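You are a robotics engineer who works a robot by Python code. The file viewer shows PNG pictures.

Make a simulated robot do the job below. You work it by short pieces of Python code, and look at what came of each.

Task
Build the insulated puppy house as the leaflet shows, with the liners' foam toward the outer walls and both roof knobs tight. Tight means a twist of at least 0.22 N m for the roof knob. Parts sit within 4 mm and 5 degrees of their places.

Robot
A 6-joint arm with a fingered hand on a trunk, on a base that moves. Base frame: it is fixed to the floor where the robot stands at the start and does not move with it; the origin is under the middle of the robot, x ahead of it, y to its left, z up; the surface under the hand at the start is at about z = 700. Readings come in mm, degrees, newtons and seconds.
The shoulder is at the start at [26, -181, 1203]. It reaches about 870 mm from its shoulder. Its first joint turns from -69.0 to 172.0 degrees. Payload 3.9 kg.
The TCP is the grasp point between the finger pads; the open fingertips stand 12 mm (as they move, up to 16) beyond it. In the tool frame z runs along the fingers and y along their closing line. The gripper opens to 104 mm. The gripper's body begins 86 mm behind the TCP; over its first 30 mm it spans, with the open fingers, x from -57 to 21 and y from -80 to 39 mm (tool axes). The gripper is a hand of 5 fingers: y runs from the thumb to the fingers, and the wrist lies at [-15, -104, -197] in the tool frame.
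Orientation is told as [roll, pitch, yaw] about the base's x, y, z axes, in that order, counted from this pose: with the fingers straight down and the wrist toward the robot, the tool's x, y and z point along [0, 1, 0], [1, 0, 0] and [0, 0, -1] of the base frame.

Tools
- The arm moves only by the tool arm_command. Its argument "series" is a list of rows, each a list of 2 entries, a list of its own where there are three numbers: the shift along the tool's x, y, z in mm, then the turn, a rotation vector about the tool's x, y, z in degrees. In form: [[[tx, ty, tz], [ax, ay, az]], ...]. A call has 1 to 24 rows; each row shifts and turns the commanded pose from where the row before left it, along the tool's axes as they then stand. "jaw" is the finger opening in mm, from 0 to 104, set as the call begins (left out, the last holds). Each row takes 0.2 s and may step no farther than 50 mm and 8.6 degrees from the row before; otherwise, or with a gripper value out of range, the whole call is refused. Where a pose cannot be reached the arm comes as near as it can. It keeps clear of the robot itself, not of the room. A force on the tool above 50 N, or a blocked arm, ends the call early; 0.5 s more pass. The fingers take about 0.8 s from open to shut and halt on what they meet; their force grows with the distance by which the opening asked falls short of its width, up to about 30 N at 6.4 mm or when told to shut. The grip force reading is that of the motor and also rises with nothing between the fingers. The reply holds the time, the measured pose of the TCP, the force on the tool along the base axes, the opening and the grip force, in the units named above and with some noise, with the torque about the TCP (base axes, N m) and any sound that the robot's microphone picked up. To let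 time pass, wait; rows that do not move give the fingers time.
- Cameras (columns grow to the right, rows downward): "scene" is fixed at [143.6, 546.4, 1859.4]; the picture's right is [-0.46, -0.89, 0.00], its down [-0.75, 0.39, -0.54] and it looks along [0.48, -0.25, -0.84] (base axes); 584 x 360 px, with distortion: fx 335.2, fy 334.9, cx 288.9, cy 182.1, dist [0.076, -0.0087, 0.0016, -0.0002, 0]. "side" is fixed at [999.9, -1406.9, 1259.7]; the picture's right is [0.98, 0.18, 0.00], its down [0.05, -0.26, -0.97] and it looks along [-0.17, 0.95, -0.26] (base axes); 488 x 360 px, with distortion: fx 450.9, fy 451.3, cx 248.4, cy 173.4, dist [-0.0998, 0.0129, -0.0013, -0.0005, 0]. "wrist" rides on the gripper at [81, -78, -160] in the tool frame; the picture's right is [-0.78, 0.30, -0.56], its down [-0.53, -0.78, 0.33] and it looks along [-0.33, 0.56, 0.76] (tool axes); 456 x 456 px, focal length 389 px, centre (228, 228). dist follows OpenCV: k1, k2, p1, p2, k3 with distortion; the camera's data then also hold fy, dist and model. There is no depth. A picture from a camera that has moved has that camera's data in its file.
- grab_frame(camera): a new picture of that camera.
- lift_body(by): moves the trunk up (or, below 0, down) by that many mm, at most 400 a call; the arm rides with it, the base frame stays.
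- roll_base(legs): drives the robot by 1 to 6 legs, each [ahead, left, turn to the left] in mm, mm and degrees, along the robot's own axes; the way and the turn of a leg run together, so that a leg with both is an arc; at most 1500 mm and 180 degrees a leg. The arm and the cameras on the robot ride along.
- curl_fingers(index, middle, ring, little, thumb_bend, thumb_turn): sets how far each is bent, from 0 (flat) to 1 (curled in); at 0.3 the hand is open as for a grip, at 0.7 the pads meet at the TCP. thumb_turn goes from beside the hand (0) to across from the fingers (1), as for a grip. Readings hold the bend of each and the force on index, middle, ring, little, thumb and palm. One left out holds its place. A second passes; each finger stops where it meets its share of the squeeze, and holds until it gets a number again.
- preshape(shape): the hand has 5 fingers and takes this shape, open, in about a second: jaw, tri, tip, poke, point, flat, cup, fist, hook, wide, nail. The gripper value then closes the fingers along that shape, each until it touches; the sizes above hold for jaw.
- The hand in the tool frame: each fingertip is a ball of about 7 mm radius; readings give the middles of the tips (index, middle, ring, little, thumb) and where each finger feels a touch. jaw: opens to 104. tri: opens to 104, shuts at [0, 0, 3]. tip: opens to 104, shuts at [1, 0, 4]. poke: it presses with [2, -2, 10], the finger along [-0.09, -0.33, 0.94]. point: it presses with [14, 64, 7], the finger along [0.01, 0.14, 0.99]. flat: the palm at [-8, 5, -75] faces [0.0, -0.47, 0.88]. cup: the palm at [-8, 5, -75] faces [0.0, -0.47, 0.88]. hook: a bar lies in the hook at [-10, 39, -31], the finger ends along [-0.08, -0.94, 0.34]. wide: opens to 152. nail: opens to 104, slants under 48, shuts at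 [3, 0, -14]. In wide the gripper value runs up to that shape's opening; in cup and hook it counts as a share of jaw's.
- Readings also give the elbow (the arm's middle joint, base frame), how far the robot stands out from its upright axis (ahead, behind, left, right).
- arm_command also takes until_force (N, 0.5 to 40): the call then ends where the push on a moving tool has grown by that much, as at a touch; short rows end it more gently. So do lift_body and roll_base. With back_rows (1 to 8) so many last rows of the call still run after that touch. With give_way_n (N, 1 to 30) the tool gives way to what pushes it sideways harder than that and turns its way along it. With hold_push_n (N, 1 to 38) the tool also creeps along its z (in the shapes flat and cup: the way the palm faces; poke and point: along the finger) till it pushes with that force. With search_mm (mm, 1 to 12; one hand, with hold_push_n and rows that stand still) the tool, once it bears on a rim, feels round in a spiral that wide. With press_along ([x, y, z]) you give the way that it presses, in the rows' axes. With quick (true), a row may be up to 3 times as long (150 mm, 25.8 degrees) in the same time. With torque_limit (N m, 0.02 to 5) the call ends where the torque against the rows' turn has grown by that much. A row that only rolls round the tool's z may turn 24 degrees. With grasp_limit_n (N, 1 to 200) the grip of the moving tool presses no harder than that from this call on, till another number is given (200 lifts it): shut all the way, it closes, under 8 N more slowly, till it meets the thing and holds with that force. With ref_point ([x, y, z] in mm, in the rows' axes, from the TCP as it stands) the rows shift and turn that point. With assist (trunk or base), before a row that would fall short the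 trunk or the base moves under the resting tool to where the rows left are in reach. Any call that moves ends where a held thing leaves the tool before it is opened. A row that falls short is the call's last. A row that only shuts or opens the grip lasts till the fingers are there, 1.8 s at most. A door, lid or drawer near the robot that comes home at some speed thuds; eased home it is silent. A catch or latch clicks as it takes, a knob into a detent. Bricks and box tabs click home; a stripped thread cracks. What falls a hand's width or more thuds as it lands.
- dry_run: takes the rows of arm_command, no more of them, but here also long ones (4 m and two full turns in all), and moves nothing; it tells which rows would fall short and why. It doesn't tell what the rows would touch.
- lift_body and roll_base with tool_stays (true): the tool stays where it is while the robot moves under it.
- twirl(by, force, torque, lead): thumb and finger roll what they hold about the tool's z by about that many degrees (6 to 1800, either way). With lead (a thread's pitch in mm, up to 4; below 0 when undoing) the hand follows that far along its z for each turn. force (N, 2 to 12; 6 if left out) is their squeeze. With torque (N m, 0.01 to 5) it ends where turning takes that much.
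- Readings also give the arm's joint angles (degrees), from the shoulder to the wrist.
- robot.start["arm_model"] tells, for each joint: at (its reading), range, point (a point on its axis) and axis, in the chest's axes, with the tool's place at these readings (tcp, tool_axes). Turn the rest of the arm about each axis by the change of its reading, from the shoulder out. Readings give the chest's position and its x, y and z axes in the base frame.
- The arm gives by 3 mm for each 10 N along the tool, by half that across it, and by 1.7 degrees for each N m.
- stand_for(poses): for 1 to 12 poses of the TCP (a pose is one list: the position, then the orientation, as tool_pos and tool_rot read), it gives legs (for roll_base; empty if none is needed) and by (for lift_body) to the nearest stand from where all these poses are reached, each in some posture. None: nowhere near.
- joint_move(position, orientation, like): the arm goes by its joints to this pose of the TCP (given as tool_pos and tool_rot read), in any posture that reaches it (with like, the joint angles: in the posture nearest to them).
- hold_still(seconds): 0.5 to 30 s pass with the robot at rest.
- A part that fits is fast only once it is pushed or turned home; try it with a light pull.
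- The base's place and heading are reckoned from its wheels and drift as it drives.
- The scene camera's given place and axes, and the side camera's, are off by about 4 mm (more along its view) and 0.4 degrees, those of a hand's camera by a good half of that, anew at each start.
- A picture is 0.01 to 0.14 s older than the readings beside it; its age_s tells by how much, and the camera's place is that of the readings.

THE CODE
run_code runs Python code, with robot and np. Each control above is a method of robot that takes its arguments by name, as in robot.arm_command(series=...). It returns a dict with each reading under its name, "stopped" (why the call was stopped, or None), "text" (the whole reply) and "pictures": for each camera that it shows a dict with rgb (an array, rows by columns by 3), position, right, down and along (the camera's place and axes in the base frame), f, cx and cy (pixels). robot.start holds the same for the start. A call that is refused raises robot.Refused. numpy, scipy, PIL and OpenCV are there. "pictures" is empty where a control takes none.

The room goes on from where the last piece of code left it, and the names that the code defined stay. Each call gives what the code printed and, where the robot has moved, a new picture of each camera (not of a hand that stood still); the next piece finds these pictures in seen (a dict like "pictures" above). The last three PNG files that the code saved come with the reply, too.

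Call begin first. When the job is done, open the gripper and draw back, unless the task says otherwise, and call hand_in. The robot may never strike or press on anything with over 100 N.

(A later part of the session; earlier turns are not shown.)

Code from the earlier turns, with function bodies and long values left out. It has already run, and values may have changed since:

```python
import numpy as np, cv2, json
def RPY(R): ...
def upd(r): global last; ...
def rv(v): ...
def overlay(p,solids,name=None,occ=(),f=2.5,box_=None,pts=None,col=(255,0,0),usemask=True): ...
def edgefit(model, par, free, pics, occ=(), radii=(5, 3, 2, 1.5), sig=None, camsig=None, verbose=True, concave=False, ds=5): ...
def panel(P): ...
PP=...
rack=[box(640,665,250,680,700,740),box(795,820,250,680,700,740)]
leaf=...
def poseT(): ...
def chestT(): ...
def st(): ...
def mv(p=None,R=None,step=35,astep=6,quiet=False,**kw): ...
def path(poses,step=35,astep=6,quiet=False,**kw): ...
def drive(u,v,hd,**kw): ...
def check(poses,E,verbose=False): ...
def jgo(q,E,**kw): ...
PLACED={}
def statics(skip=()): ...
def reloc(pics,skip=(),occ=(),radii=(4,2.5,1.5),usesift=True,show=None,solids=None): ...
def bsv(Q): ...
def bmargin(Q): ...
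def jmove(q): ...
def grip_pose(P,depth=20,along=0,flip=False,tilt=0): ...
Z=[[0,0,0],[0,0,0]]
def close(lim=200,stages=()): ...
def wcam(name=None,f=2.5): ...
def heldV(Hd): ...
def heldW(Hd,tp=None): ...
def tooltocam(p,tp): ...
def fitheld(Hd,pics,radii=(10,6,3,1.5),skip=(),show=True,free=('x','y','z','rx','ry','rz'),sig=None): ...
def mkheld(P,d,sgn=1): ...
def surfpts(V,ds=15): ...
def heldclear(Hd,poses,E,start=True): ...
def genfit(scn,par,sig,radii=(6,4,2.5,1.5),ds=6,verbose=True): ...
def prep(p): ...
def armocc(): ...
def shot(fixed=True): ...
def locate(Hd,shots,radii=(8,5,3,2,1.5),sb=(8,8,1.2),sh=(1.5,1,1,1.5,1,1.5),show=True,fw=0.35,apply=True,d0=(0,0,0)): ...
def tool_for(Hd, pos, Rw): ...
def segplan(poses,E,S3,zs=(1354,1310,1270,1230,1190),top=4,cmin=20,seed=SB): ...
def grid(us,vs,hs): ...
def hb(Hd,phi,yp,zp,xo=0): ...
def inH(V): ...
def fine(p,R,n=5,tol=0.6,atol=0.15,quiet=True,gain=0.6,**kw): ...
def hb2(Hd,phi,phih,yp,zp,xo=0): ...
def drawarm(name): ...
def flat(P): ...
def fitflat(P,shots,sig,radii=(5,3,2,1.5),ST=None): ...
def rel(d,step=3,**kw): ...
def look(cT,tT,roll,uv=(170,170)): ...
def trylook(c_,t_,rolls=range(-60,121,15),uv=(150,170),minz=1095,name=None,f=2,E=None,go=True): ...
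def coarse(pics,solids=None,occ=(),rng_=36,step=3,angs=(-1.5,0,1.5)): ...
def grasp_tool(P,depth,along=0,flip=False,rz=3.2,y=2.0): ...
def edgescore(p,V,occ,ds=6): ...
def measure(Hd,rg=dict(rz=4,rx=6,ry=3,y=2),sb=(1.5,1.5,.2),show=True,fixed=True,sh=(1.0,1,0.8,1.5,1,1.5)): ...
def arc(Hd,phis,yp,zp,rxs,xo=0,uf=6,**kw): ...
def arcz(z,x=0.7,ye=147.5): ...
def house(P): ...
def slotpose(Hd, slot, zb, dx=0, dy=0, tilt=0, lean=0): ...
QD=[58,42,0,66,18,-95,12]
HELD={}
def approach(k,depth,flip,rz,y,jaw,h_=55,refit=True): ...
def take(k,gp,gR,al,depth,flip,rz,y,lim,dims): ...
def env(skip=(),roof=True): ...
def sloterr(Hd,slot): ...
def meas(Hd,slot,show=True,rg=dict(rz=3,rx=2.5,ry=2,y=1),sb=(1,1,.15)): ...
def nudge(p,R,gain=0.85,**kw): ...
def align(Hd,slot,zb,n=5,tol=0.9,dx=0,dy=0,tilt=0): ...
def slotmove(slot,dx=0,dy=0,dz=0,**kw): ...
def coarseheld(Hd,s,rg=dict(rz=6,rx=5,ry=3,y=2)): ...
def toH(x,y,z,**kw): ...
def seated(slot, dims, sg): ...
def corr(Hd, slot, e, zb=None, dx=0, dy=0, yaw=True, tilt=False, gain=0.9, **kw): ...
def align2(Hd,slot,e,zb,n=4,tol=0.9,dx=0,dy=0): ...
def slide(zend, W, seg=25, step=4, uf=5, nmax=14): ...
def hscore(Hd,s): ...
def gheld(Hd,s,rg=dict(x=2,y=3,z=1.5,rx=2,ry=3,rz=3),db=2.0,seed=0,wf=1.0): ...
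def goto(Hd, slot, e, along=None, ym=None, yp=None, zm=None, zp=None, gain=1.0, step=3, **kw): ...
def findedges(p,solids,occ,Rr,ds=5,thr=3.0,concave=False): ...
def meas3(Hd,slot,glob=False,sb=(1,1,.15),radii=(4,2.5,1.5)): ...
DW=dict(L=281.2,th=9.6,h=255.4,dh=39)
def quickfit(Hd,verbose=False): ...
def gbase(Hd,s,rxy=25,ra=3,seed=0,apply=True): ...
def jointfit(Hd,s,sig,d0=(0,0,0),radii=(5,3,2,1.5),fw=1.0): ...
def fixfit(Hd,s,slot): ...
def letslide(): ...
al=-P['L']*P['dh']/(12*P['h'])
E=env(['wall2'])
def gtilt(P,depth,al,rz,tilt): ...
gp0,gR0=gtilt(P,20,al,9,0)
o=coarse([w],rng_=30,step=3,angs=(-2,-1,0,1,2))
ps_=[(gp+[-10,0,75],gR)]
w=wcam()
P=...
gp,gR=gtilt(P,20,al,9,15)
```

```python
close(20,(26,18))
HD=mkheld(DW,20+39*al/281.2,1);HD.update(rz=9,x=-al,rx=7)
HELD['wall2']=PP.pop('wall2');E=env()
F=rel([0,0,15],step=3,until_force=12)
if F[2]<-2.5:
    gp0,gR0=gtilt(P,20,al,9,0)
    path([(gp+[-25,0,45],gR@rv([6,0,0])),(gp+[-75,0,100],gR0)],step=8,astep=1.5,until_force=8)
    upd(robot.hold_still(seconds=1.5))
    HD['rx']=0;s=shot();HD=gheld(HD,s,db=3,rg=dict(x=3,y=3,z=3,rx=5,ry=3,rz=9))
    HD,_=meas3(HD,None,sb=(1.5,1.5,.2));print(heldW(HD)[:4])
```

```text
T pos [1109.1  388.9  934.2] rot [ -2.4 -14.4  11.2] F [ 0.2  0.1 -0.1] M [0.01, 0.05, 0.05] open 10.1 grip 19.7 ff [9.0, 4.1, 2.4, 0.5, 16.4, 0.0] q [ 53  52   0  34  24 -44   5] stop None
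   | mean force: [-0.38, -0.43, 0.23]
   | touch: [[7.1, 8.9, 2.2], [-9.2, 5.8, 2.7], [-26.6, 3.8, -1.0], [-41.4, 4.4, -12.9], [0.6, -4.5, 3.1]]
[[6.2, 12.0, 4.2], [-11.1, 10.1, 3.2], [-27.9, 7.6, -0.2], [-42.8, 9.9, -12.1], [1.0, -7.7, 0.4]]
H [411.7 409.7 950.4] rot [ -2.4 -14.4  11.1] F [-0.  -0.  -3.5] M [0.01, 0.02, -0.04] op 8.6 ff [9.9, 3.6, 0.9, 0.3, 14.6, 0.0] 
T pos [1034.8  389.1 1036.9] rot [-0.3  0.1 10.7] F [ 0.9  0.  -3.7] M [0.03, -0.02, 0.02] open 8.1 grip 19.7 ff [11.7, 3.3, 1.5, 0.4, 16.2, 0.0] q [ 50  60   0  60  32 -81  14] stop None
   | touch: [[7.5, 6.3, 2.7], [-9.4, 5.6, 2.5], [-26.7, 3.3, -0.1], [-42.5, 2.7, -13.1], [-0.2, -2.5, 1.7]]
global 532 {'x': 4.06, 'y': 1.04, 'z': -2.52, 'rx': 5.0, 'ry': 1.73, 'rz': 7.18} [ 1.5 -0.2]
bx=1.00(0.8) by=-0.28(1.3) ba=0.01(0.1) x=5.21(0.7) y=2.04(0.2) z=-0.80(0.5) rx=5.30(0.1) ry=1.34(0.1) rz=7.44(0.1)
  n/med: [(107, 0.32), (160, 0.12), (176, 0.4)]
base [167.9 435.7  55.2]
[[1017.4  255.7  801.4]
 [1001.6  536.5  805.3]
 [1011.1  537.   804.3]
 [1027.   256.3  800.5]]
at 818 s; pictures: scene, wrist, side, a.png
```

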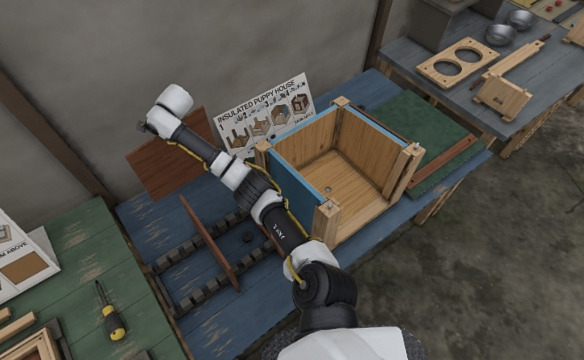

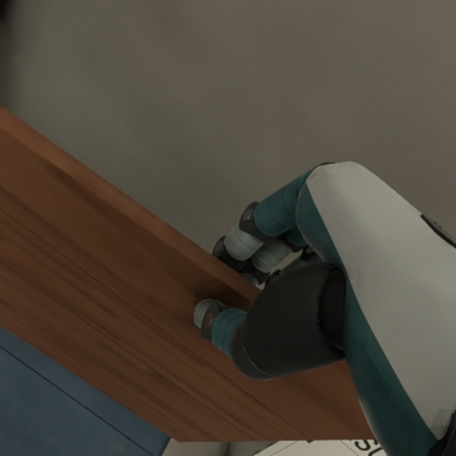

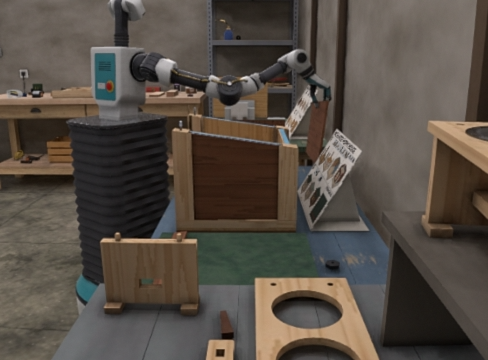

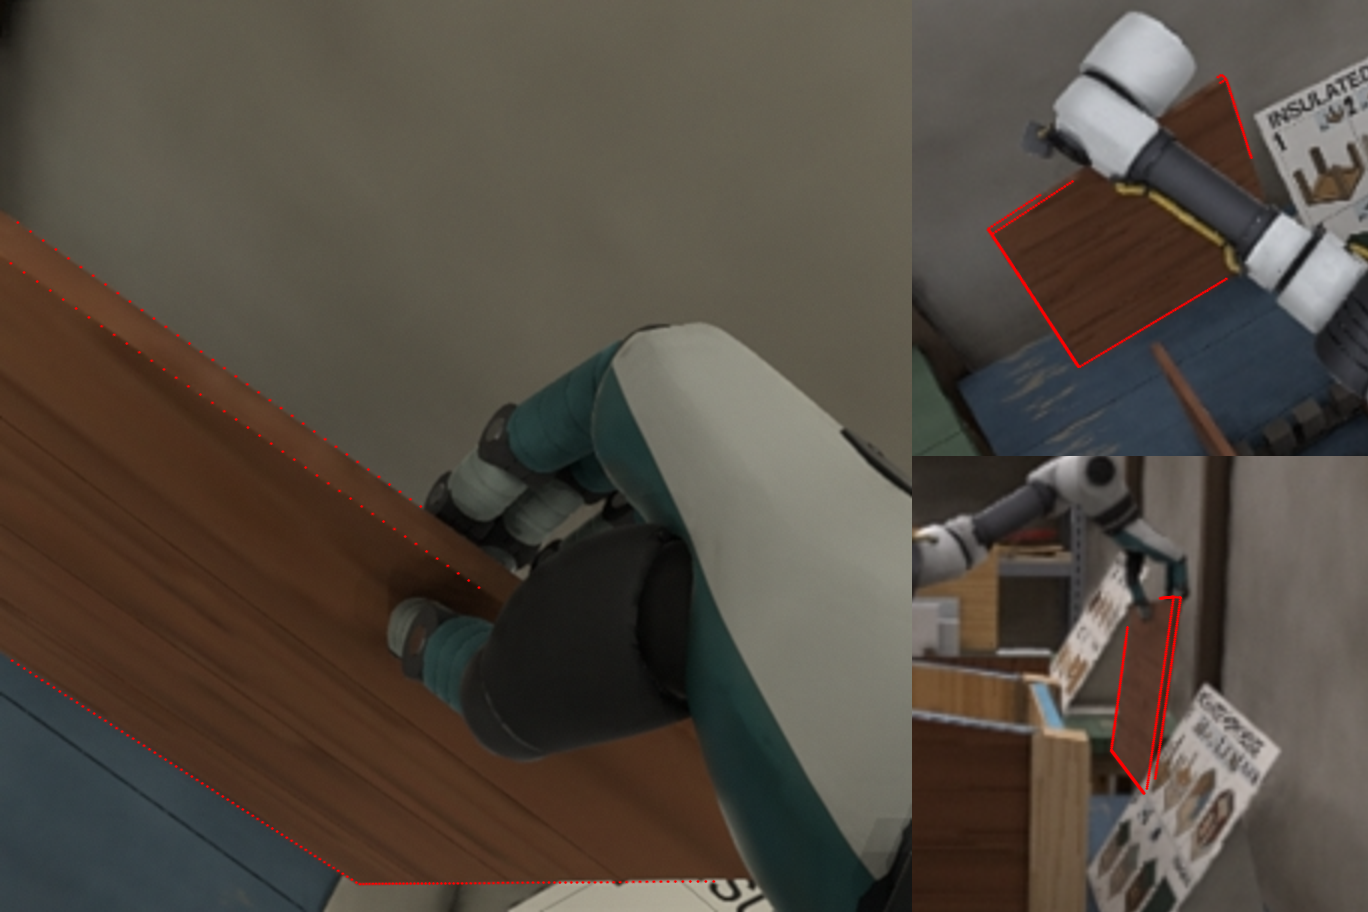

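```python
upd(robot.lift_body(by=150));print(chestT()[0])
p,R=poseT();tg=[(np.r_[1000,400,1335],R@rv([-8,0,0]))]
if check(tg,E): path(tg,step=15,astep=1.5)
upd(robot.hold_still(seconds=1.5))
HD['rx']=8;s=shot();HD=gheld(HD,s,db=3,rg=dict(x=3,y=3,z=3,rx=4,ry=3,rz=6))
HD,_=meas3(HD,None,sb=(1.5,1.5,.2));print(heldW(HD))
sl='wallL';pA,RA=slotpose(HD,sl,1080);pB,_=slotpose(HD,sl,772);print(sl,pA,RPY(RA),pB)
S2=segplan([(pA,RA),(pA-[0,0,110],RA),(pB,RA)],E,grid((40,100,160),range(450,951,50),range(-40,31,10)),zs=(1354,1310),top=4)
```

```text
[ 164.7  412.1 1348.7]
check: margin 19 err 0.0 clear 130 ('wall', 14) qend [ 64.  56.   0.  69.  20. -96.  12.]
T pos [ 998.1  398.7 1336. ] rot [ 0.1 -7.9 10.8] F [-0.1 -0.2 -3.6] M [-0.02, -0.03, 0.01] open 8.2 grip 19.6 ff [11.5, 3.4, 1.0, 0.4, 16.1, 0.0] q [ 62  57   0  71  22 -96  13] stop None
   | touch: [[6.2, 8.2, 2.7], [-10.6, 5.1, 2.7], [-25.2, 3.6, -0.4], [-42.0, 3.1, -12.7], [0.5, -3.2, 1.9]]
global 678 {'x': 2.8, 'y': 3.07, 'z': 0.58, 'rx': 7.71, 'ry': 0.87, 'rz': 8.38} [2.9 2.6]
bx=0.27(0.7) by=0.18(1.3) ba=0.12(0.1) x=3.21(0.6) y=3.26(0.2) z=1.35(0.4) rx=7.66(0.1) ry=0.80(0.2) rz=8.68(0.1)
  n/med: [(93, 0.15), (162, 0.14), (186, 0.15)]
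base [168.1 435.9  55.3]
[[1002.6  269.7 1095.4]
 [ 991.   550.5 1102.8]
 [1000.6  550.9 1102.8]
 [1012.2  270.1 1095.4]
 [1002.5  262.4 1370.2]
 [ 990.9  544.3 1338.6]
 [1000.5  544.7 1338.6]
 [1012.1  262.8 1370.2]]
wallL [ 693.   168.8 1316.9] [ -1.4  -7.6 -81. ] [ 693.   168.8 1008.9]
[160. 800.   0.] score 12
    z 1354   21/222    23/26  
    z 1310   17/222    20/26  
[160. 750. -10.] score 12
    z 1354   20/222    20/26  
    z 1310   15/222    20/26  
[160. 850.  10.] score 12
    z 1354   20/222    23/26  
    z 1310   12/222    23/26  
[100. 750.  10.] score 11
    z 1354   19/222    20/26  
    z 1310   15/222    18/26
at 825 s; pictures: scene, wrist, side, a.png
```

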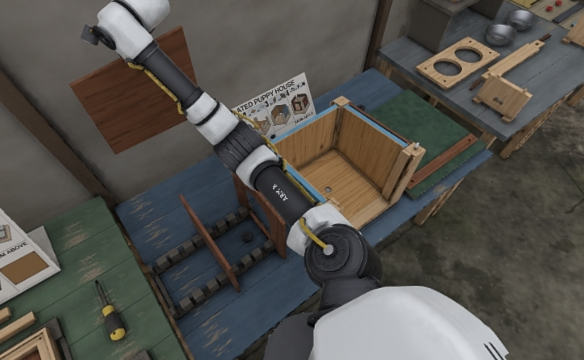

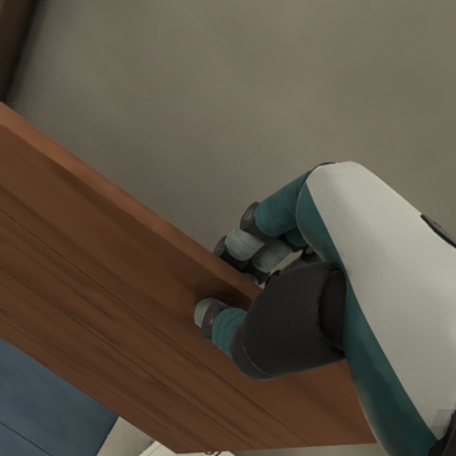

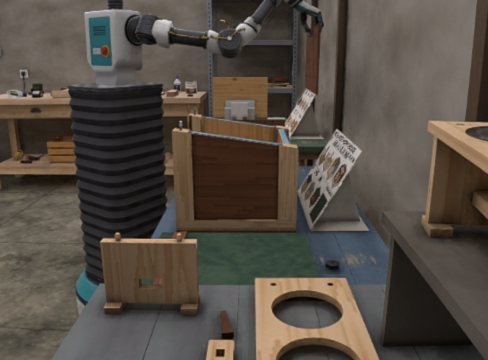

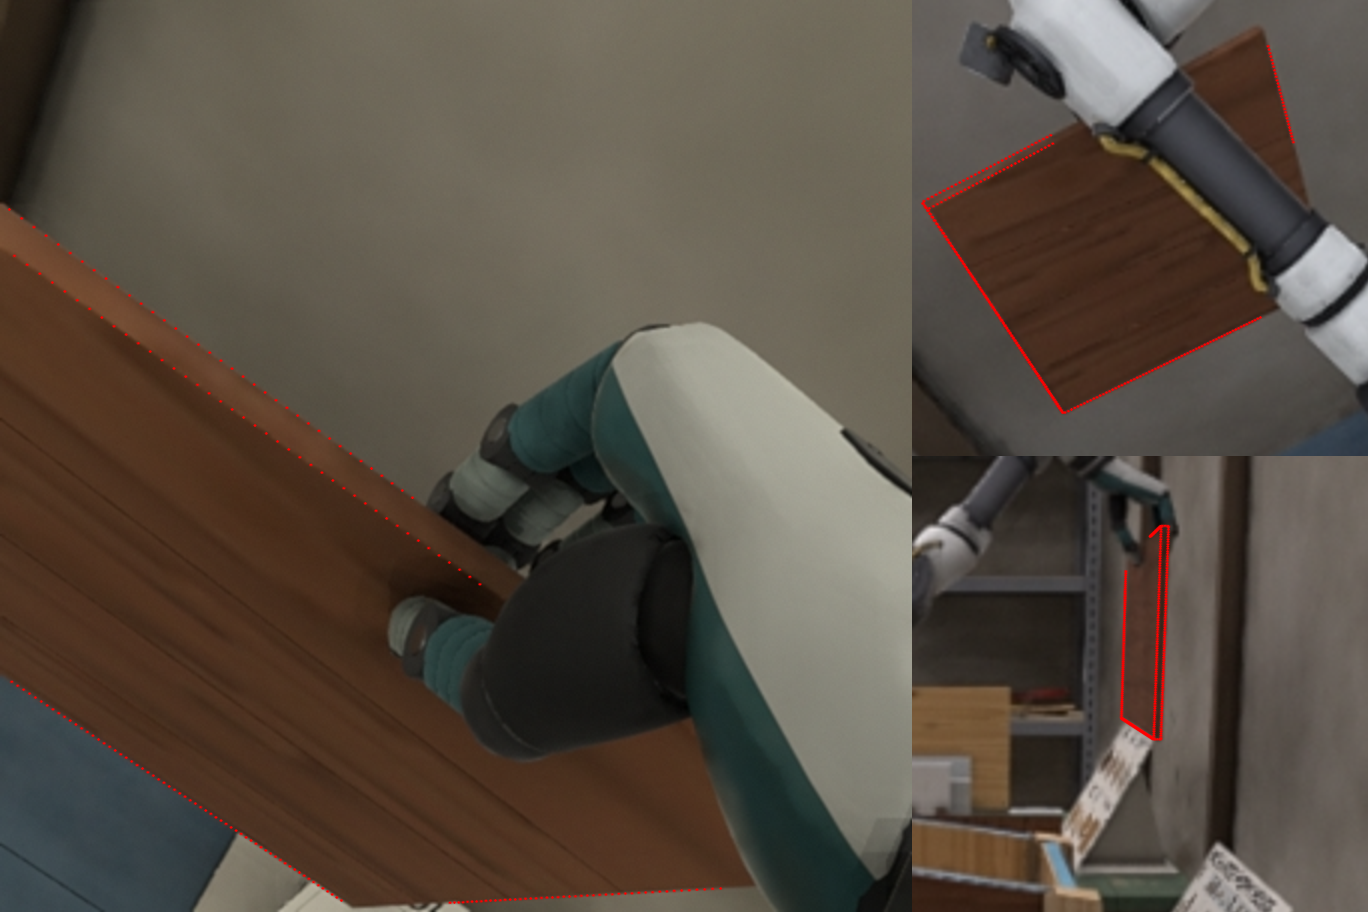

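```python
drive(145,440,0);drive(150,790,0)
pA,RA=slotpose(HD,'wallL',1085);ps_=[(pA,RA)]
if check(ps_,E) and heldclear(HD,ps_,E)>15: path(ps_,step=15,astep=2)
upd(robot.hold_still(seconds=2))
HD=quickfit(HD)
s=shot();gbase(HD,s,rxy=30,ra=4)
HD,e=meas3(HD,'wallL',True,sb=(3,3,.5))
```

```text
T pos [ 607.2 -250.3 1335.1] rot [  0.  -8. -43.] F [-0.1 -0.3 -3.8] M [0.04, -0.0, 0.0] open 8.5 grip 20.0 ff [11.5, 3.2, 0.7, 0.7, 16.1, 0.0] q [ 62  57   0  71  22 -96  13] stop None
   | touch: [[6.0, 8.0, 2.9], [-10.2, 5.6, 2.7], [-26.9, 4.5, 1.4], [-40.9, 3.7, -13.4], [0.5, -2.8, 1.7]]
base [143.8 440.5   1.7]
T pos [ 589.1   79.9 1335.7] rot [  0.   -8.1 -45. ] F [-0.2 -0.7 -3.8] M [-0.01, 0.03, 0.0] open 8.5 grip 20.1 ff [11.6, 3.4, 0.6, 0.6, 16.4, 0.1] q [ 62  57   0  71  22 -96  13] stop None
   | touch: [[6.0, 7.3, 2.5], [-9.9, 6.1, 3.0], [-27.8, 3.8, 0.8], [-40.4, 3.1, -13.3], [0.2, -3.5, 1.6]]
base [152.4 790.3  -0.4]
check: margin 17 err 0.0 clear 276 ('stud1', 4) qend [ 81.  27.   0.  41. -32. -94.  43.]
held clear [('stud1', 27), ('post-11', 55), ('PlinB', 65), ('post11', 101)]
T pos [ 692.5  169.4 1321.7] rot [ -1.6  -7.5 -81.1] F [-0.2 -0.1 -5.2] M [0.01, 0.03, -0.01] open 8.4 grip 19.8 ff [11.7, 3.2, 1.3, 0.2, 16.3, 0.0] q [ 81  27   0  42 -32 -95  43] stop None
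   | touch: [[5.5, 7.8, 2.1], [-10.5, 6.1, 2.0], [-26.9, 4.0, 0.0], -, [-0.2, -3.2, 1.6]]
gbase [ -7.5 -10.2  -1.4] [675. 227. 157.] was [321. 111. 127.]
base [160.2 793.   -1.7]
global 729 {'x': 5.15, 'y': 4.18, 'z': 1.48, 'rx': 8.13, 'ry': 0.89, 'rz': 8.63} [-1.3 -2. ]
bx=0.21(1.1) by=-1.12(0.7) ba=0.03(0.1) x=4.34(0.5) y=4.28(0.2) z=1.18(0.3) rx=8.12(0.0) ry=0.77(0.1) rz=8.62(0.1)
  n/med: [(522, 0.26), (174, 0.21), (201, 0.19)]
base [160.4 791.8  -1.7]
  slot: along=-7.4 ym=6.5 yp=12.8 zm=1085.9 zp=1084.5 topy=11.4
at 838 s; pictures: scene, wrist, side, a.png
```

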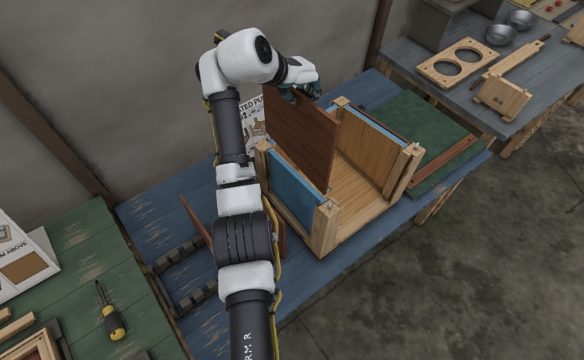

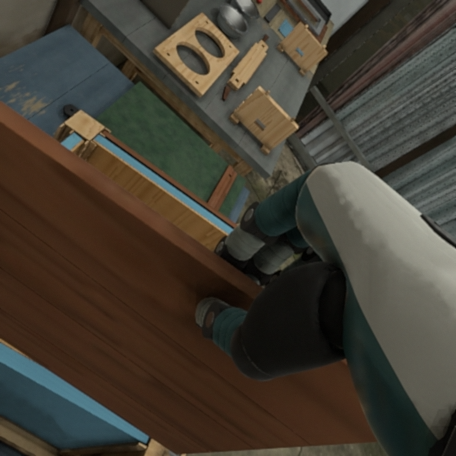

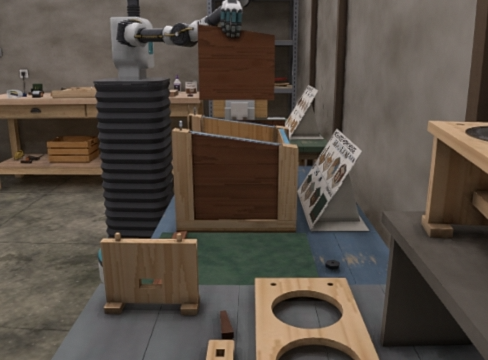

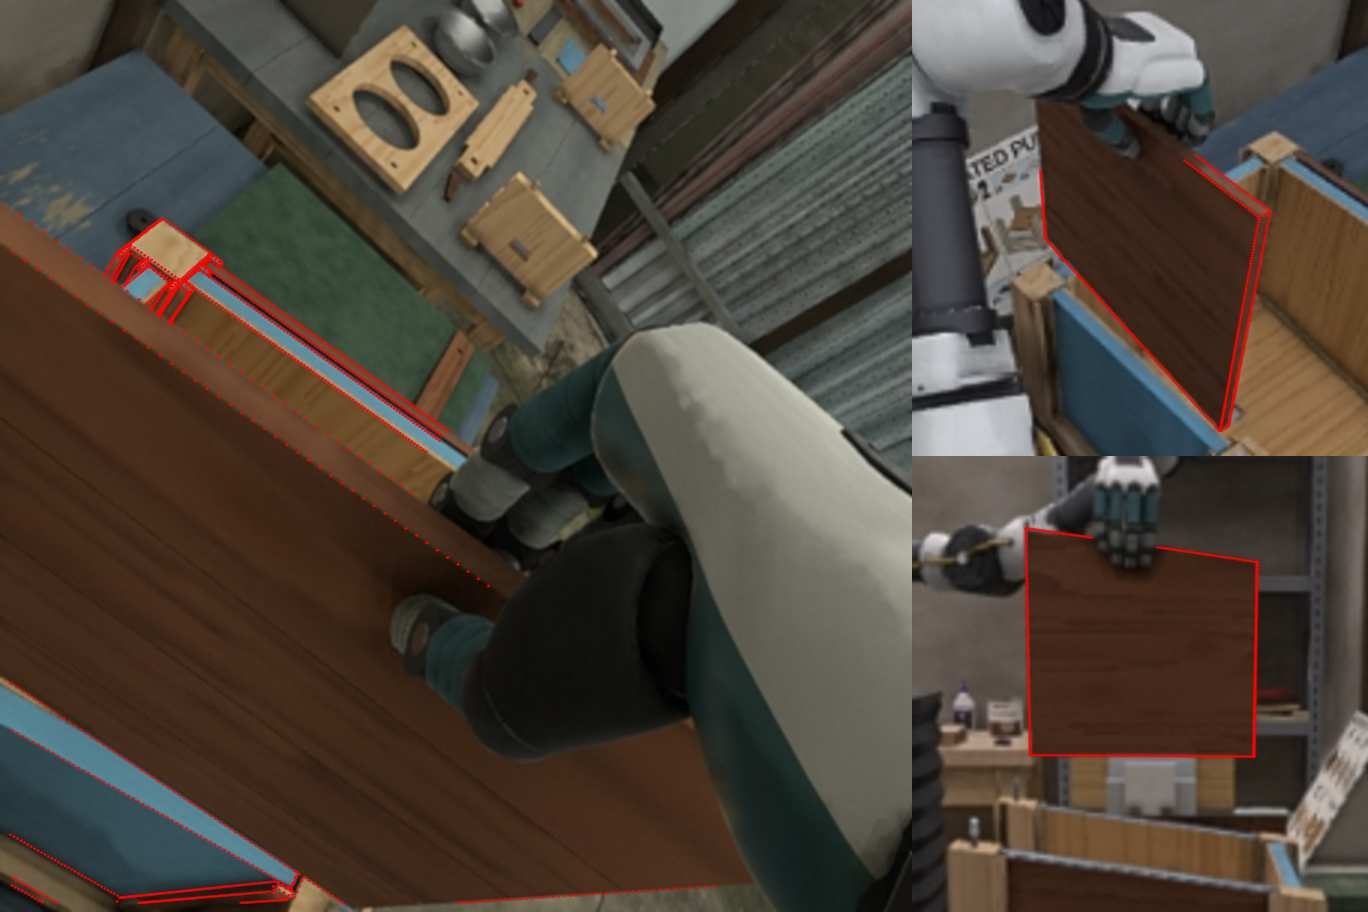

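```python
def front_in(Hd,e,sl):
    goto(Hd,sl,e,along=4,ym=0,yp=0,zm=1066,zp=1066,step=5,until_force=4);Hd,e=meas3(Hd,sl,True)
    goto(Hd,sl,e,along=3,ym=0,yp=0,zm=1030,zp=1030,gain=.9,step=5,until_force=4);Hd,e=meas3(Hd,sl)
    for i in range(3):
        if abs(e['ym'])<1.2 and 0.5<e['along']<6: break
        goto(Hd,sl,e,along=3,ym=0,yp=0,gain=0.7,until_force=4);Hd,e=meas3(Hd,sl)
    slotmove(sl,dy=-e['ym']*0.7,dz=1013-e['zm'],step=2,until_force=2.5)
    return meas3(Hd,sl,True)
HD,e=front_in(HD,e,'wallL')
```

```text
global 720 {'x': 2.35, 'y': 2.72, 'z': 0.83, 'rx': 7.19, 'ry': 0.77, 'rz': 8.16} [-0.4 -0.4]
bx=0.48(0.7) by=-0.14(0.6) ba=-0.02(0.0) x=2.52(0.5) y=3.02(0.2) z=1.11(0.3) rx=7.34(0.0) ry=0.68(0.1) rz=8.19(0.1)
  n/med: [(574, 0.24), (175, 0.27), (166, 0.22)]
base [160.9 791.7  -1.7]
  slot: along=4.5 ym=2.7 yp=2.3 zm=1066.2 zp=1066.0 topy=1.0
bx=0.85(0.7) by=-1.45(0.6) ba=-0.14(0.0) x=3.25(0.5) y=2.70(0.2) z=1.59(0.3) rx=7.47(0.0) ry=1.03(0.1) rz=7.78(0.1)
  n/med: [(577, 0.23), (169, 0.16), (197, 0.24)]
base [161.7 790.2  -1.9]
  slot: along=2.6 ym=1.6 yp=-0.2 zm=1028.6 zp=1029.9 topy=-0.1
bx=-0.03(0.7) by=-0.00(0.6) ba=0.07(0.0) x=3.07(0.5) y=2.84(0.2) z=1.56(0.3) rx=7.69(0.0) ry=1.07(0.1) rz=7.68(0.1)
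  n/med: [(574, 0.22), (165, 0.1), (198, 0.22)]
base [161.7 790.2  -1.8]
  slot: along=4.8 ym=1.5 yp=-1.1 zm=1028.6 zp=1030.0 topy=0.4
bx=-0.15(0.7) by=0.34(0.6) ba=-0.04(0.0) x=3.36(0.5) y=2.25(0.2) z=1.21(0.3) rx=7.71(0.0) ry=1.23(0.1) rz=7.65(0.1)
  n/med: [(598, 0.21), (166, 0.18), (197, 0.35)]
base [161.6 790.6  -1.8]
  slot: along=2.7 ym=0.7 yp=0.5 zm=1026.9 zp=1028.6 topy=0.8
H [  -1.3  192.4 1252. ] rot [ -1.4  -7.6 -82. ] F [ 0.4  0.3 -3.7] M [0.02, -0.02, 0.01] op 8.8 ff [10.8, 3.1, 1.6, 0.2, 15.8, 0.0] 
global 667 {'x': 3.02, 'y': 1.65, 'z': 1.41, 'rx': 7.14, 'ry': 1.71, 'rz': 7.76} [-0.6 -0.1]
bx=-0.53(0.7) by=-0.05(0.6) ba=0.02(0.0) x=4.09(0.5) y=2.08(0.2) z=1.98(0.4) rx=7.23(0.0) ry=1.20(0.1) rz=8.04(0.1)
  n/med: [(610, 0.24), (162, 0.18), (185, 0.19)]
base [161.  790.5  -1.8]
  slot: along=4.2 ym=-0.3 yp=1.4 zm=1013.4 zp=1015.3 topy=-1.3
at 847 s; pictures: scene, wrist, side, a.png
```

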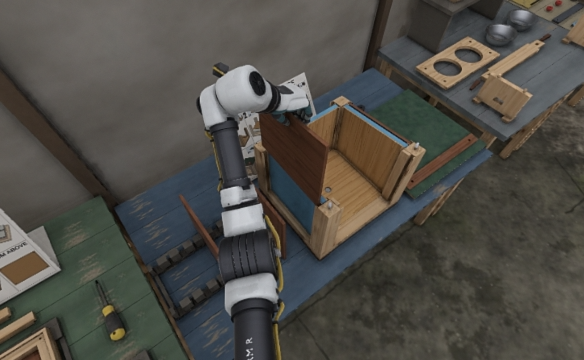

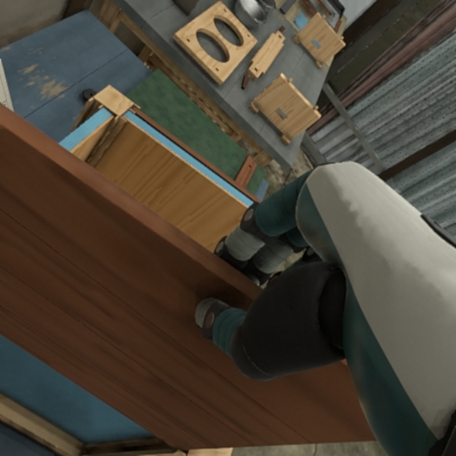

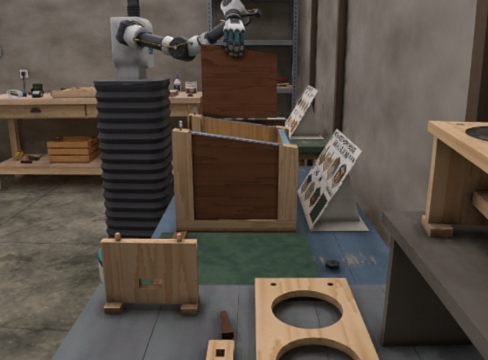

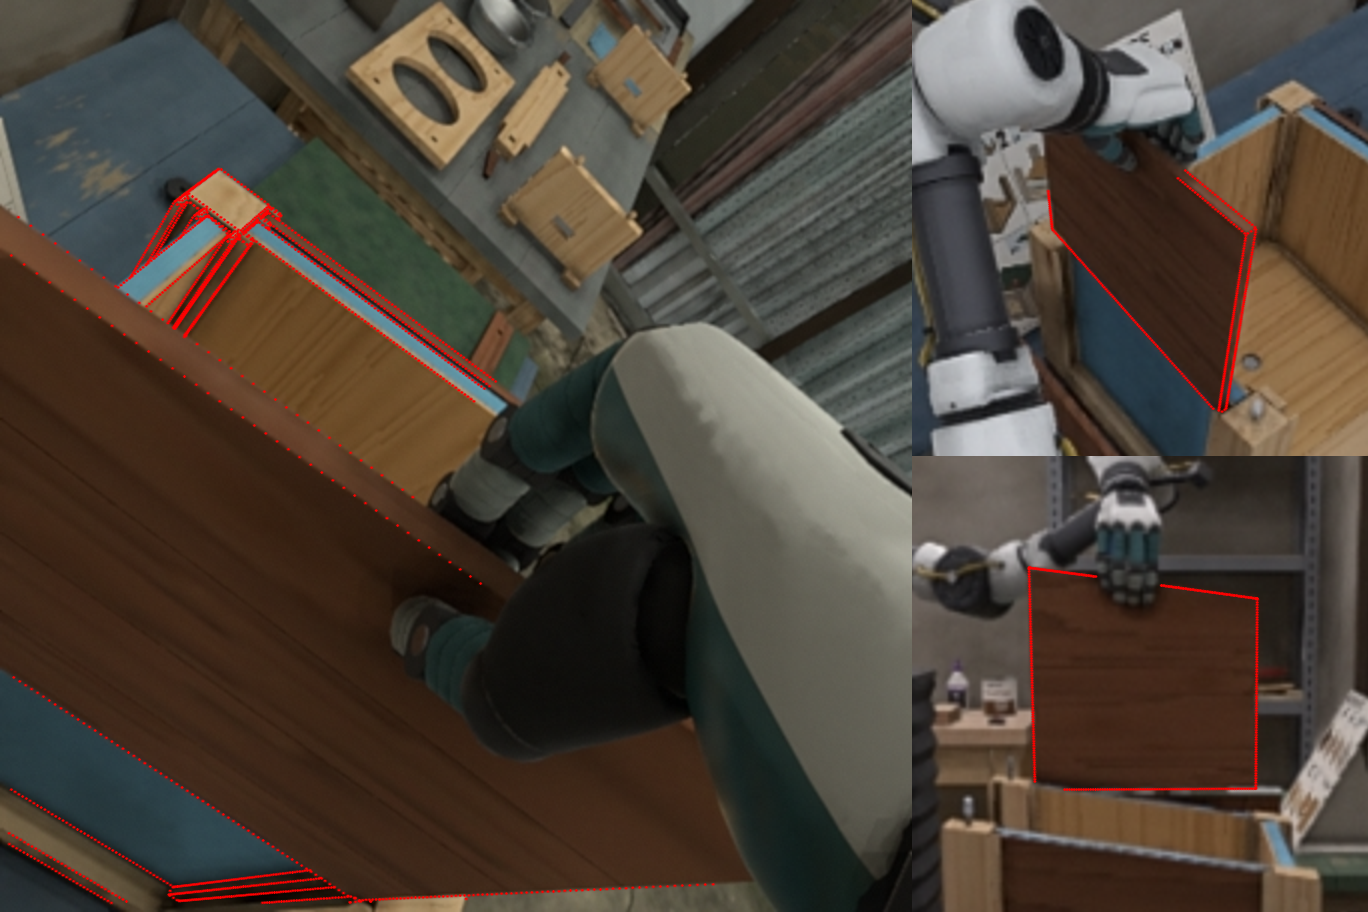

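```python
sl='wallL'
goto(HD,sl,e,along=-0.5,ym=0,yp=0,zm=991,zp=990,gain=1,until_force=3)
HD,e=meas3(HD,sl,True)
for i in range(3):
    if abs(e['yp']-e['ym']*0.5)<1.2 and e['along']<1.2: break
    goto(HD,sl,e,along=min(e['along'],-0.3),yp=e['ym']*0.5,zm=990.5,zp=989.5,gain=0.7,until_force=3);HD,e=meas3(HD,sl)
goto(HD,sl,e,along=-0.5,ym=e['ym']*0.5,yp=e['ym']*0.5,zm=977,zp=976,gain=.8,step=1.5,until_force=3)
HD,e=meas3(HD,sl,True);st()
```

```text
global 605 {'x': 5.74, 'y': 3.52, 'z': 1.88, 'rx': 7.45, 'ry': 0.44, 'rz': 8.59} [-1.9 -0.8]
bx=-0.82(0.7) by=-0.44(0.6) ba=0.05(0.0) x=4.43(0.5) y=2.95(0.2) z=1.08(0.4) rx=7.36(0.0) ry=0.96(0.1) rz=8.35(0.1)
  n/med: [(631, 0.26), (155, 0.09), (159, 0.34)]
base [160.2 790.1  -1.8]
  slot: along=1.2 ym=-0.3 yp=-0.2 zm=992.5 zp=993.1 topy=-0.8
global 610 {'x': 5.47, 'y': 3.12, 'z': 0.98, 'rx': 7.38, 'ry': 0.54, 'rz': 8.32} [-1.   0.7]
bx=-0.06(0.7) by=-0.27(0.6) ba=0.04(0.0) x=4.67(0.5) y=2.87(0.2) z=0.84(0.4) rx=7.34(0.0) ry=0.84(0.1) rz=8.26(0.1)
  n/med: [(636, 0.24), (144, 0.11), (140, 0.32)]
base [160.2 789.8  -1.7]
  slot: along=-1.5 ym=0.7 yp=0.5 zm=975.6 zp=973.4 topy=-1.7
T pos [ 692.   169.8 1211. ] rot [ -1.9  -7.7 -81.3] F [ 0.   0.3 -4.6] M [-0.04, -0.02, 0.02] open 8.1 grip 20.3 ff [10.8, 2.5, 2.7, 0.1, 16.1, 0.0] q [ 63  28   0  54 -25 -93  50] stop None
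   | mean force: [-0.38, -0.04, -3.42]
   | touch: [[6.9, 8.3, 3.2], [-10.7, 5.2, 4.3], [-26.3, 4.4, 0.1], -, [0.2, -3.2, 1.8]]
at 853 s; pictures: scene, wrist, side, a.png
```

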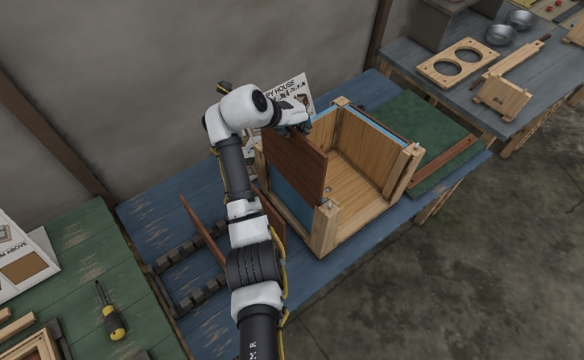

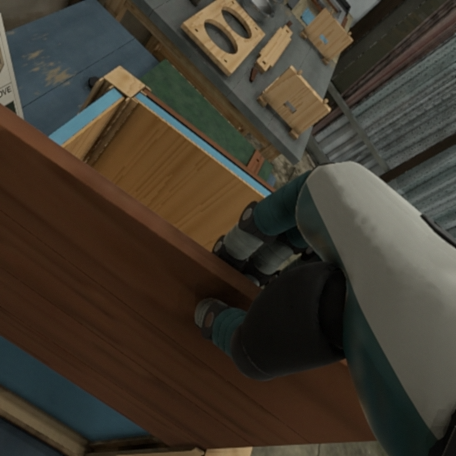

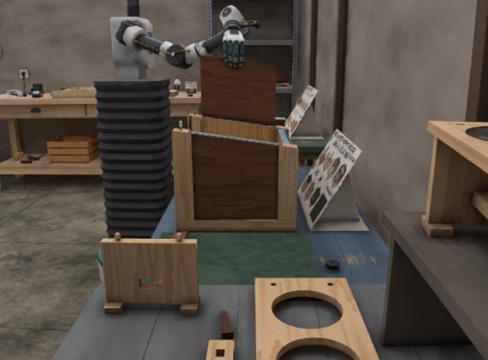

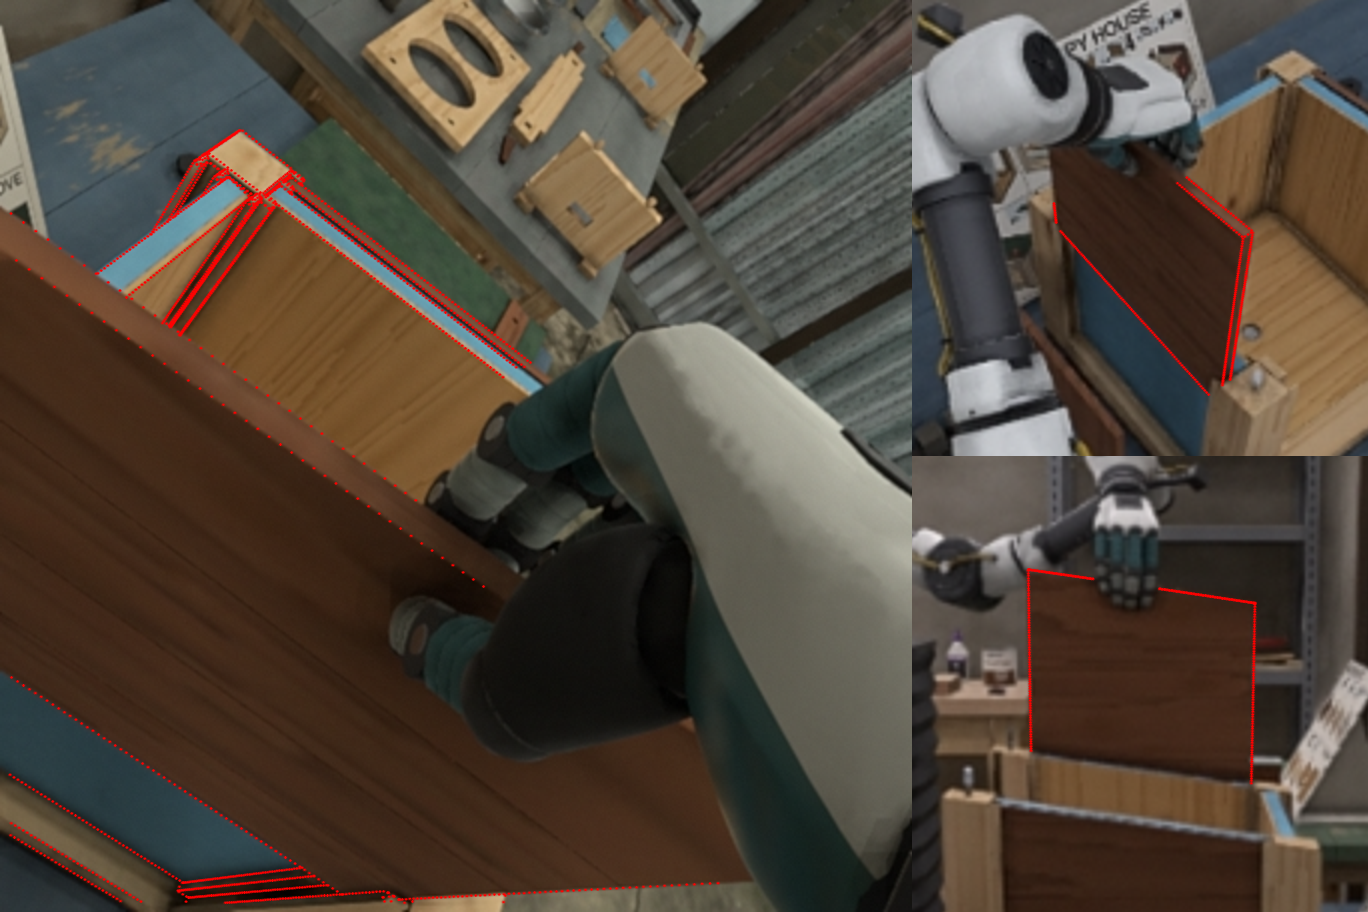

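```python
p,R=poseT()
if check([(np.r_[p[:2],1014],R)],env(skip=('linB',))):
    slotmove(sl,dy=1.5,dz=-20,step=3,until_force=4)
    slide(1014,3.6,seg=32)
    print(heldW(HD)[:4,2])
```

```text
check: margin 22 err 0.0 clear 87 ('post-11', 14) qend [ 46.  26.   0.  45. -24. -75.  65.]
H [  -4.2  191.1 1192.1] rot [ -2.   -7.5 -81.4] F [ 0.   0.2 -3.5] M [0.03, 0.01, 0.01] op 8.1 ff [10.5, 3.3, 2.3, 0.1, 16.0, 0.1] 
H [  -2.9  192.2 1158.4] rot [ -2.   -7.5 -81.4] F [ 0.   0.  -3.5] M [0.01, -0.02, -0.06] op 8.1 ff [10.5, 3.2, 2.2, 0.2, 15.9, 0.1] 
H [  -4.8  192.9 1127.2] rot [ -2.   -7.4 -81.4] F [ 0.   0.4 -3.8] M [0.02, 0.04, -0.01] op 8.6 ff [10.6, 3.3, 2.1, 0.1, 16.1, 0.1] 
H [  -3.5  192.8 1094.4] rot [ -1.9  -7.4 -81.3] F [-0.2 -0.2 -3.3] M [0.03, -0.0, 0.01] op 8.7 ff [10.2, 3.0, 2.7, 0.0, 15.9, 0.0] 
H [  -5.3  191.8 1063.3] rot [ -1.9  -7.4 -81.3] F [-0.2 -0.2 -3.5] M [0.01, -0.01, 0.04] op 8.7 ff [10.3, 3.1, 2.5, 0.0, 15.8, 0.0] 
H [  -4.5  190.7 1032. ] rot [ -2.   -7.3 -81.4] F [ 0.   0.1 -3.4] M [0.01, -0.04, 0.02] op 8.7 ff [11.8, 2.6, 3.0, 0.0, 17.4, 0.1] 
H [  -3.6  190.8 1014.3] rot [ -2.1  -7.5 -81.3] F [ 0.9  0.6 -1.4] M [-0.02, 0.01, -0.02] op 7.9 ff [11.6, 6.4, 2.7, 0.0, 17.8, 0.0] 
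[779.4 776.1 776.2 779.5]
at 870 s; pictures: scene, wrist, side
```

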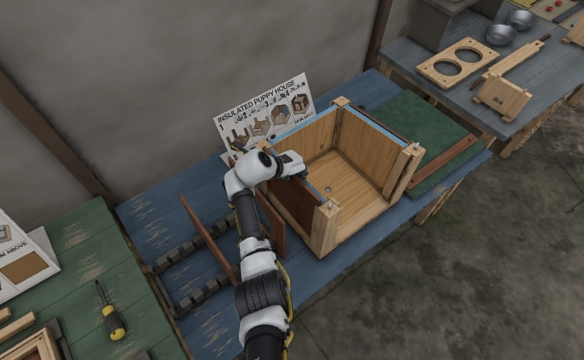

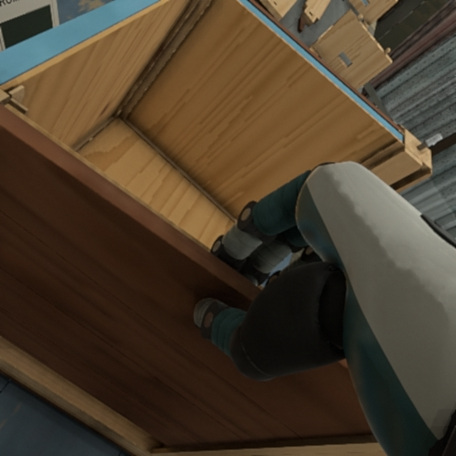

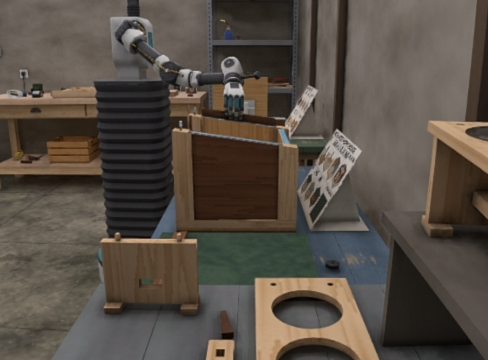

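```python
letslide()
rel([0,0,50],step=10,until_force=4)
upd(robot.arm_command(series=[Z]*2,jaw=46))
PLACED['wall2']=seated('wallL',DW,1);HD=None
rel([0,90,130],step=25);w=wcam();reloc([w],show='b.png',usesift=False)
```

```text
H [  -4.6  191.4 1013.8] rot [ -2.1  -7.4 -81.3] F [ 0.9  0.5 -2.8] M [0.01, -0.03, -0.04] op 7.6 ff [11.6, 3.5, 2.7, 0.0, 17.5, 0.1] 
8 10.2 [4.0, 1.9, 1.4, 0.0, 6.6, 0.0] ['mean force: [2.04, -0.04, -3.22]'] None
4 0.1 [0.0, 0.7, 0.0, 0.1, 0.2, 0.0] ['mean force: [1.11, 0.07, -1.57]'] stopped in row 4: the held thing left the tool; the commanded pose is now the measured one
2.5 0.1 [0.1, 0.8, 0.0, 0.1, 0.0, 0.0] ['mean force: [-0.06, -0.05, 0.39]'] None
1.5 0.1 [0.1, 0.5, 0.1, 0.0, 0.0, 0.0] ['mean force: [0.19, -0.13, 0.3]'] None
w a turn about the tool's z of: [20.0, -100.0]
trunk travel left (down, up): [-456.0, 1.0]
robot x, y, heading: [57.2, 804.6, 3.8]
stands out: [581.0, 314.0, 285.0, 659.0]
chest position: [29.5, 794.8, 1353.3]
chest axes: [[0.9977, 0.0677, -0.0016], [-0.0677, 0.9977, 0.0035], [0.0018, -0.0034, 1.0]]
H [  -5.2  191.3 1067.5] rot [ -2.1  -7.5 -81.3] F [-0.3  0.3  0.3] M [0.02, 0.01, 0.0] op 21.2 ff [0.1, 0.0, 0.1, 0.0, 0.0, 0.0] 
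H [  -7.   282.2 1196.8] rot [ -2.1  -7.5 -81.3] F [-0.5  0.3  0. ] M [0.0, 0.0, 0.0] op 45.3 ff [0.0, 0.0, 0.1, 0.2, 0.0, 0.0] 
x=-1.00(0.9) y=2.01(0.9) a=-0.06(0.1)
  n/med: [(812, 0.35)]
base [159.2 791.8  -1.8]
at 883 s; pictures: scene, wrist, side, b.png
```

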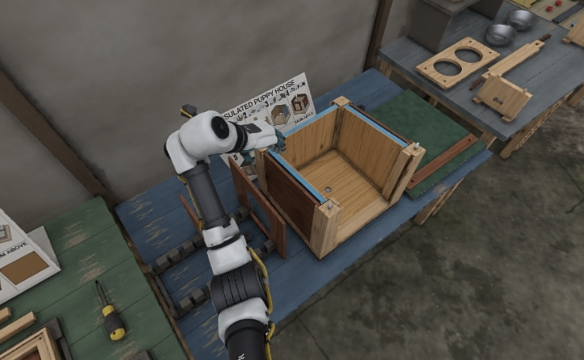

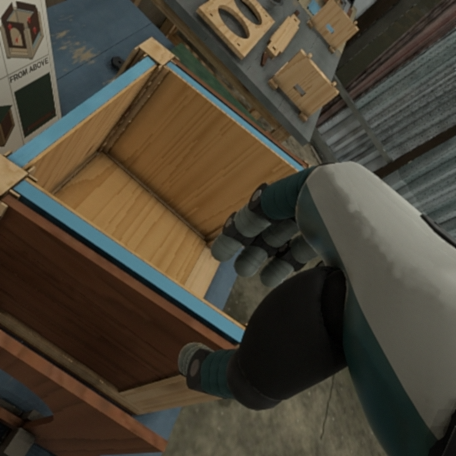

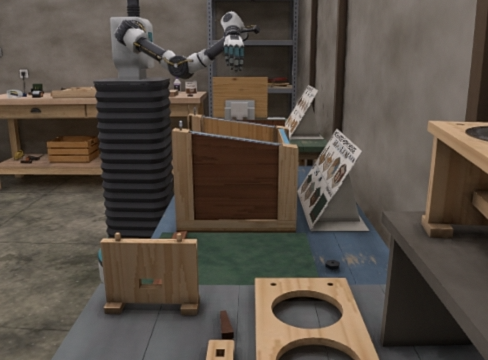

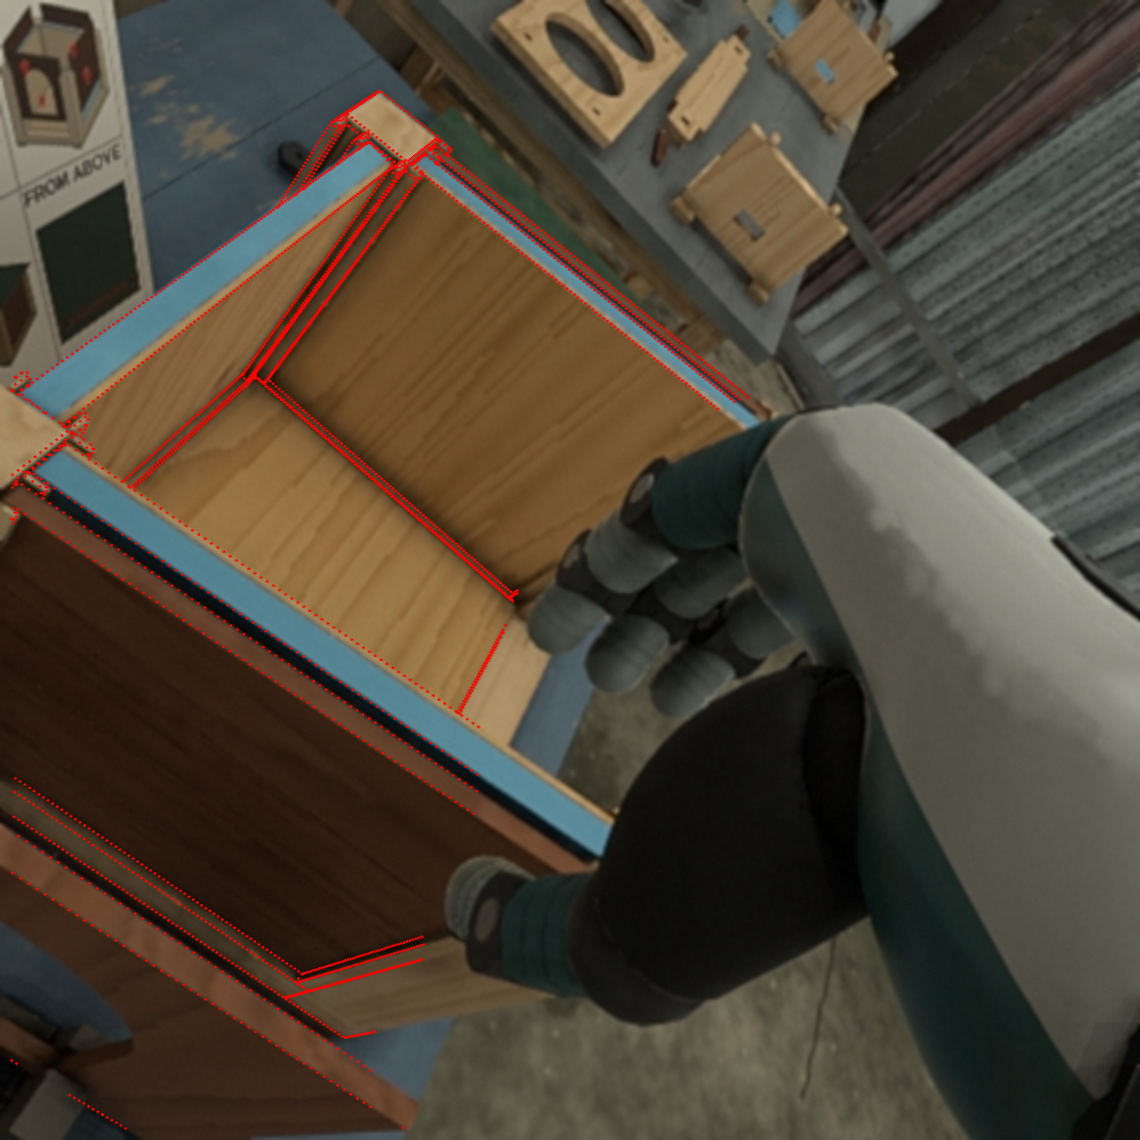

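```python
DBW=dict(L=300.6,th=9.8,h=231.6,dh=0)
def gtilt(P,depth,al,rz,tilt,y=0,flip=False):
    p,R=grip_pose(P,depth,al,flip);R=R@rv([-tilt,0,0])@rv([0,0,-rz]);return p-R@np.array([0,y,0]),R
P=PP['backwall'];gp,gR=gtilt(P,19,0,8,10,1.5);print(gp,RPY(gR))
E=env(['backwall'])
poses=[(gp,gR),(gp+[0,0,120],gR),(np.r_[gp[:2],1305],gR)]
print('pick');S1=segplan(poses,E,grid((100,155),range(800,1251,50),range(-30,31,10)),zs=(1354,1310,1270),top=3)
Hn=mkheld(DBW,19,1);Hn.update(rz=8,rx=6)
pA,RA=slotpose(Hn,'wallBk',1080);pB,_=slotpose(Hn,'wallBk',772);print(pA,RPY(RA),pB)
pl=[(pA,RA),(pA-[0,0,110],RA),(pA-[0,0,220],RA),(pB,RA)]
print('place');S2=segplan(pl,env(['backwall','backliner']),grid((40,100,155),range(-100,351,50),range(0,51,10)),zs=(1354,1310),top=4)
```

```text
[731.  461.3 922.8] [ -1.4  -9.9 -81.7]
pick
[ 155. 1100.   20.] score 19
    z 1354  -33/153    18/189 
    z 1310   25/153    17/189 
    z 1270   20/153   -34/189 
[ 155. 1100.   10.] score 19
    z 1354  -99/158    18/189 
    z 1310    6/153    11/189 
    z 1270   20/153     1/189 
[155. 950. -10.] score 18
    z 1354  -99/152    17/189 
    z 1310   10/153    16/189 
    z 1270   21/153    10/189 
[ 876.9  -23.  1292.6] [-0.4 -6.   8.2] [876.9 -23.  984.6]
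place
[ 40. -50.  50.] score 26
    z 1354   26/119    34/81     33/61  
    z 1310   23/99     29/49     40/31  
[ 40. 100.  40.] score 26
    z 1354   28/157    37/124    29/108 
    z 1310   26/140    32/96     38/81  
[40. 50. 40.] score 26
    z 1354   29/148    36/112    27/105 
    z 1310   27/131    31/83     36/72  
[40.  0. 40.] score 26
    z 1354   29/146    34/108    23/101 
    z 1310   24/128    32/78     32/66
at 883 s; pictures: none, as the robot has not moved
```

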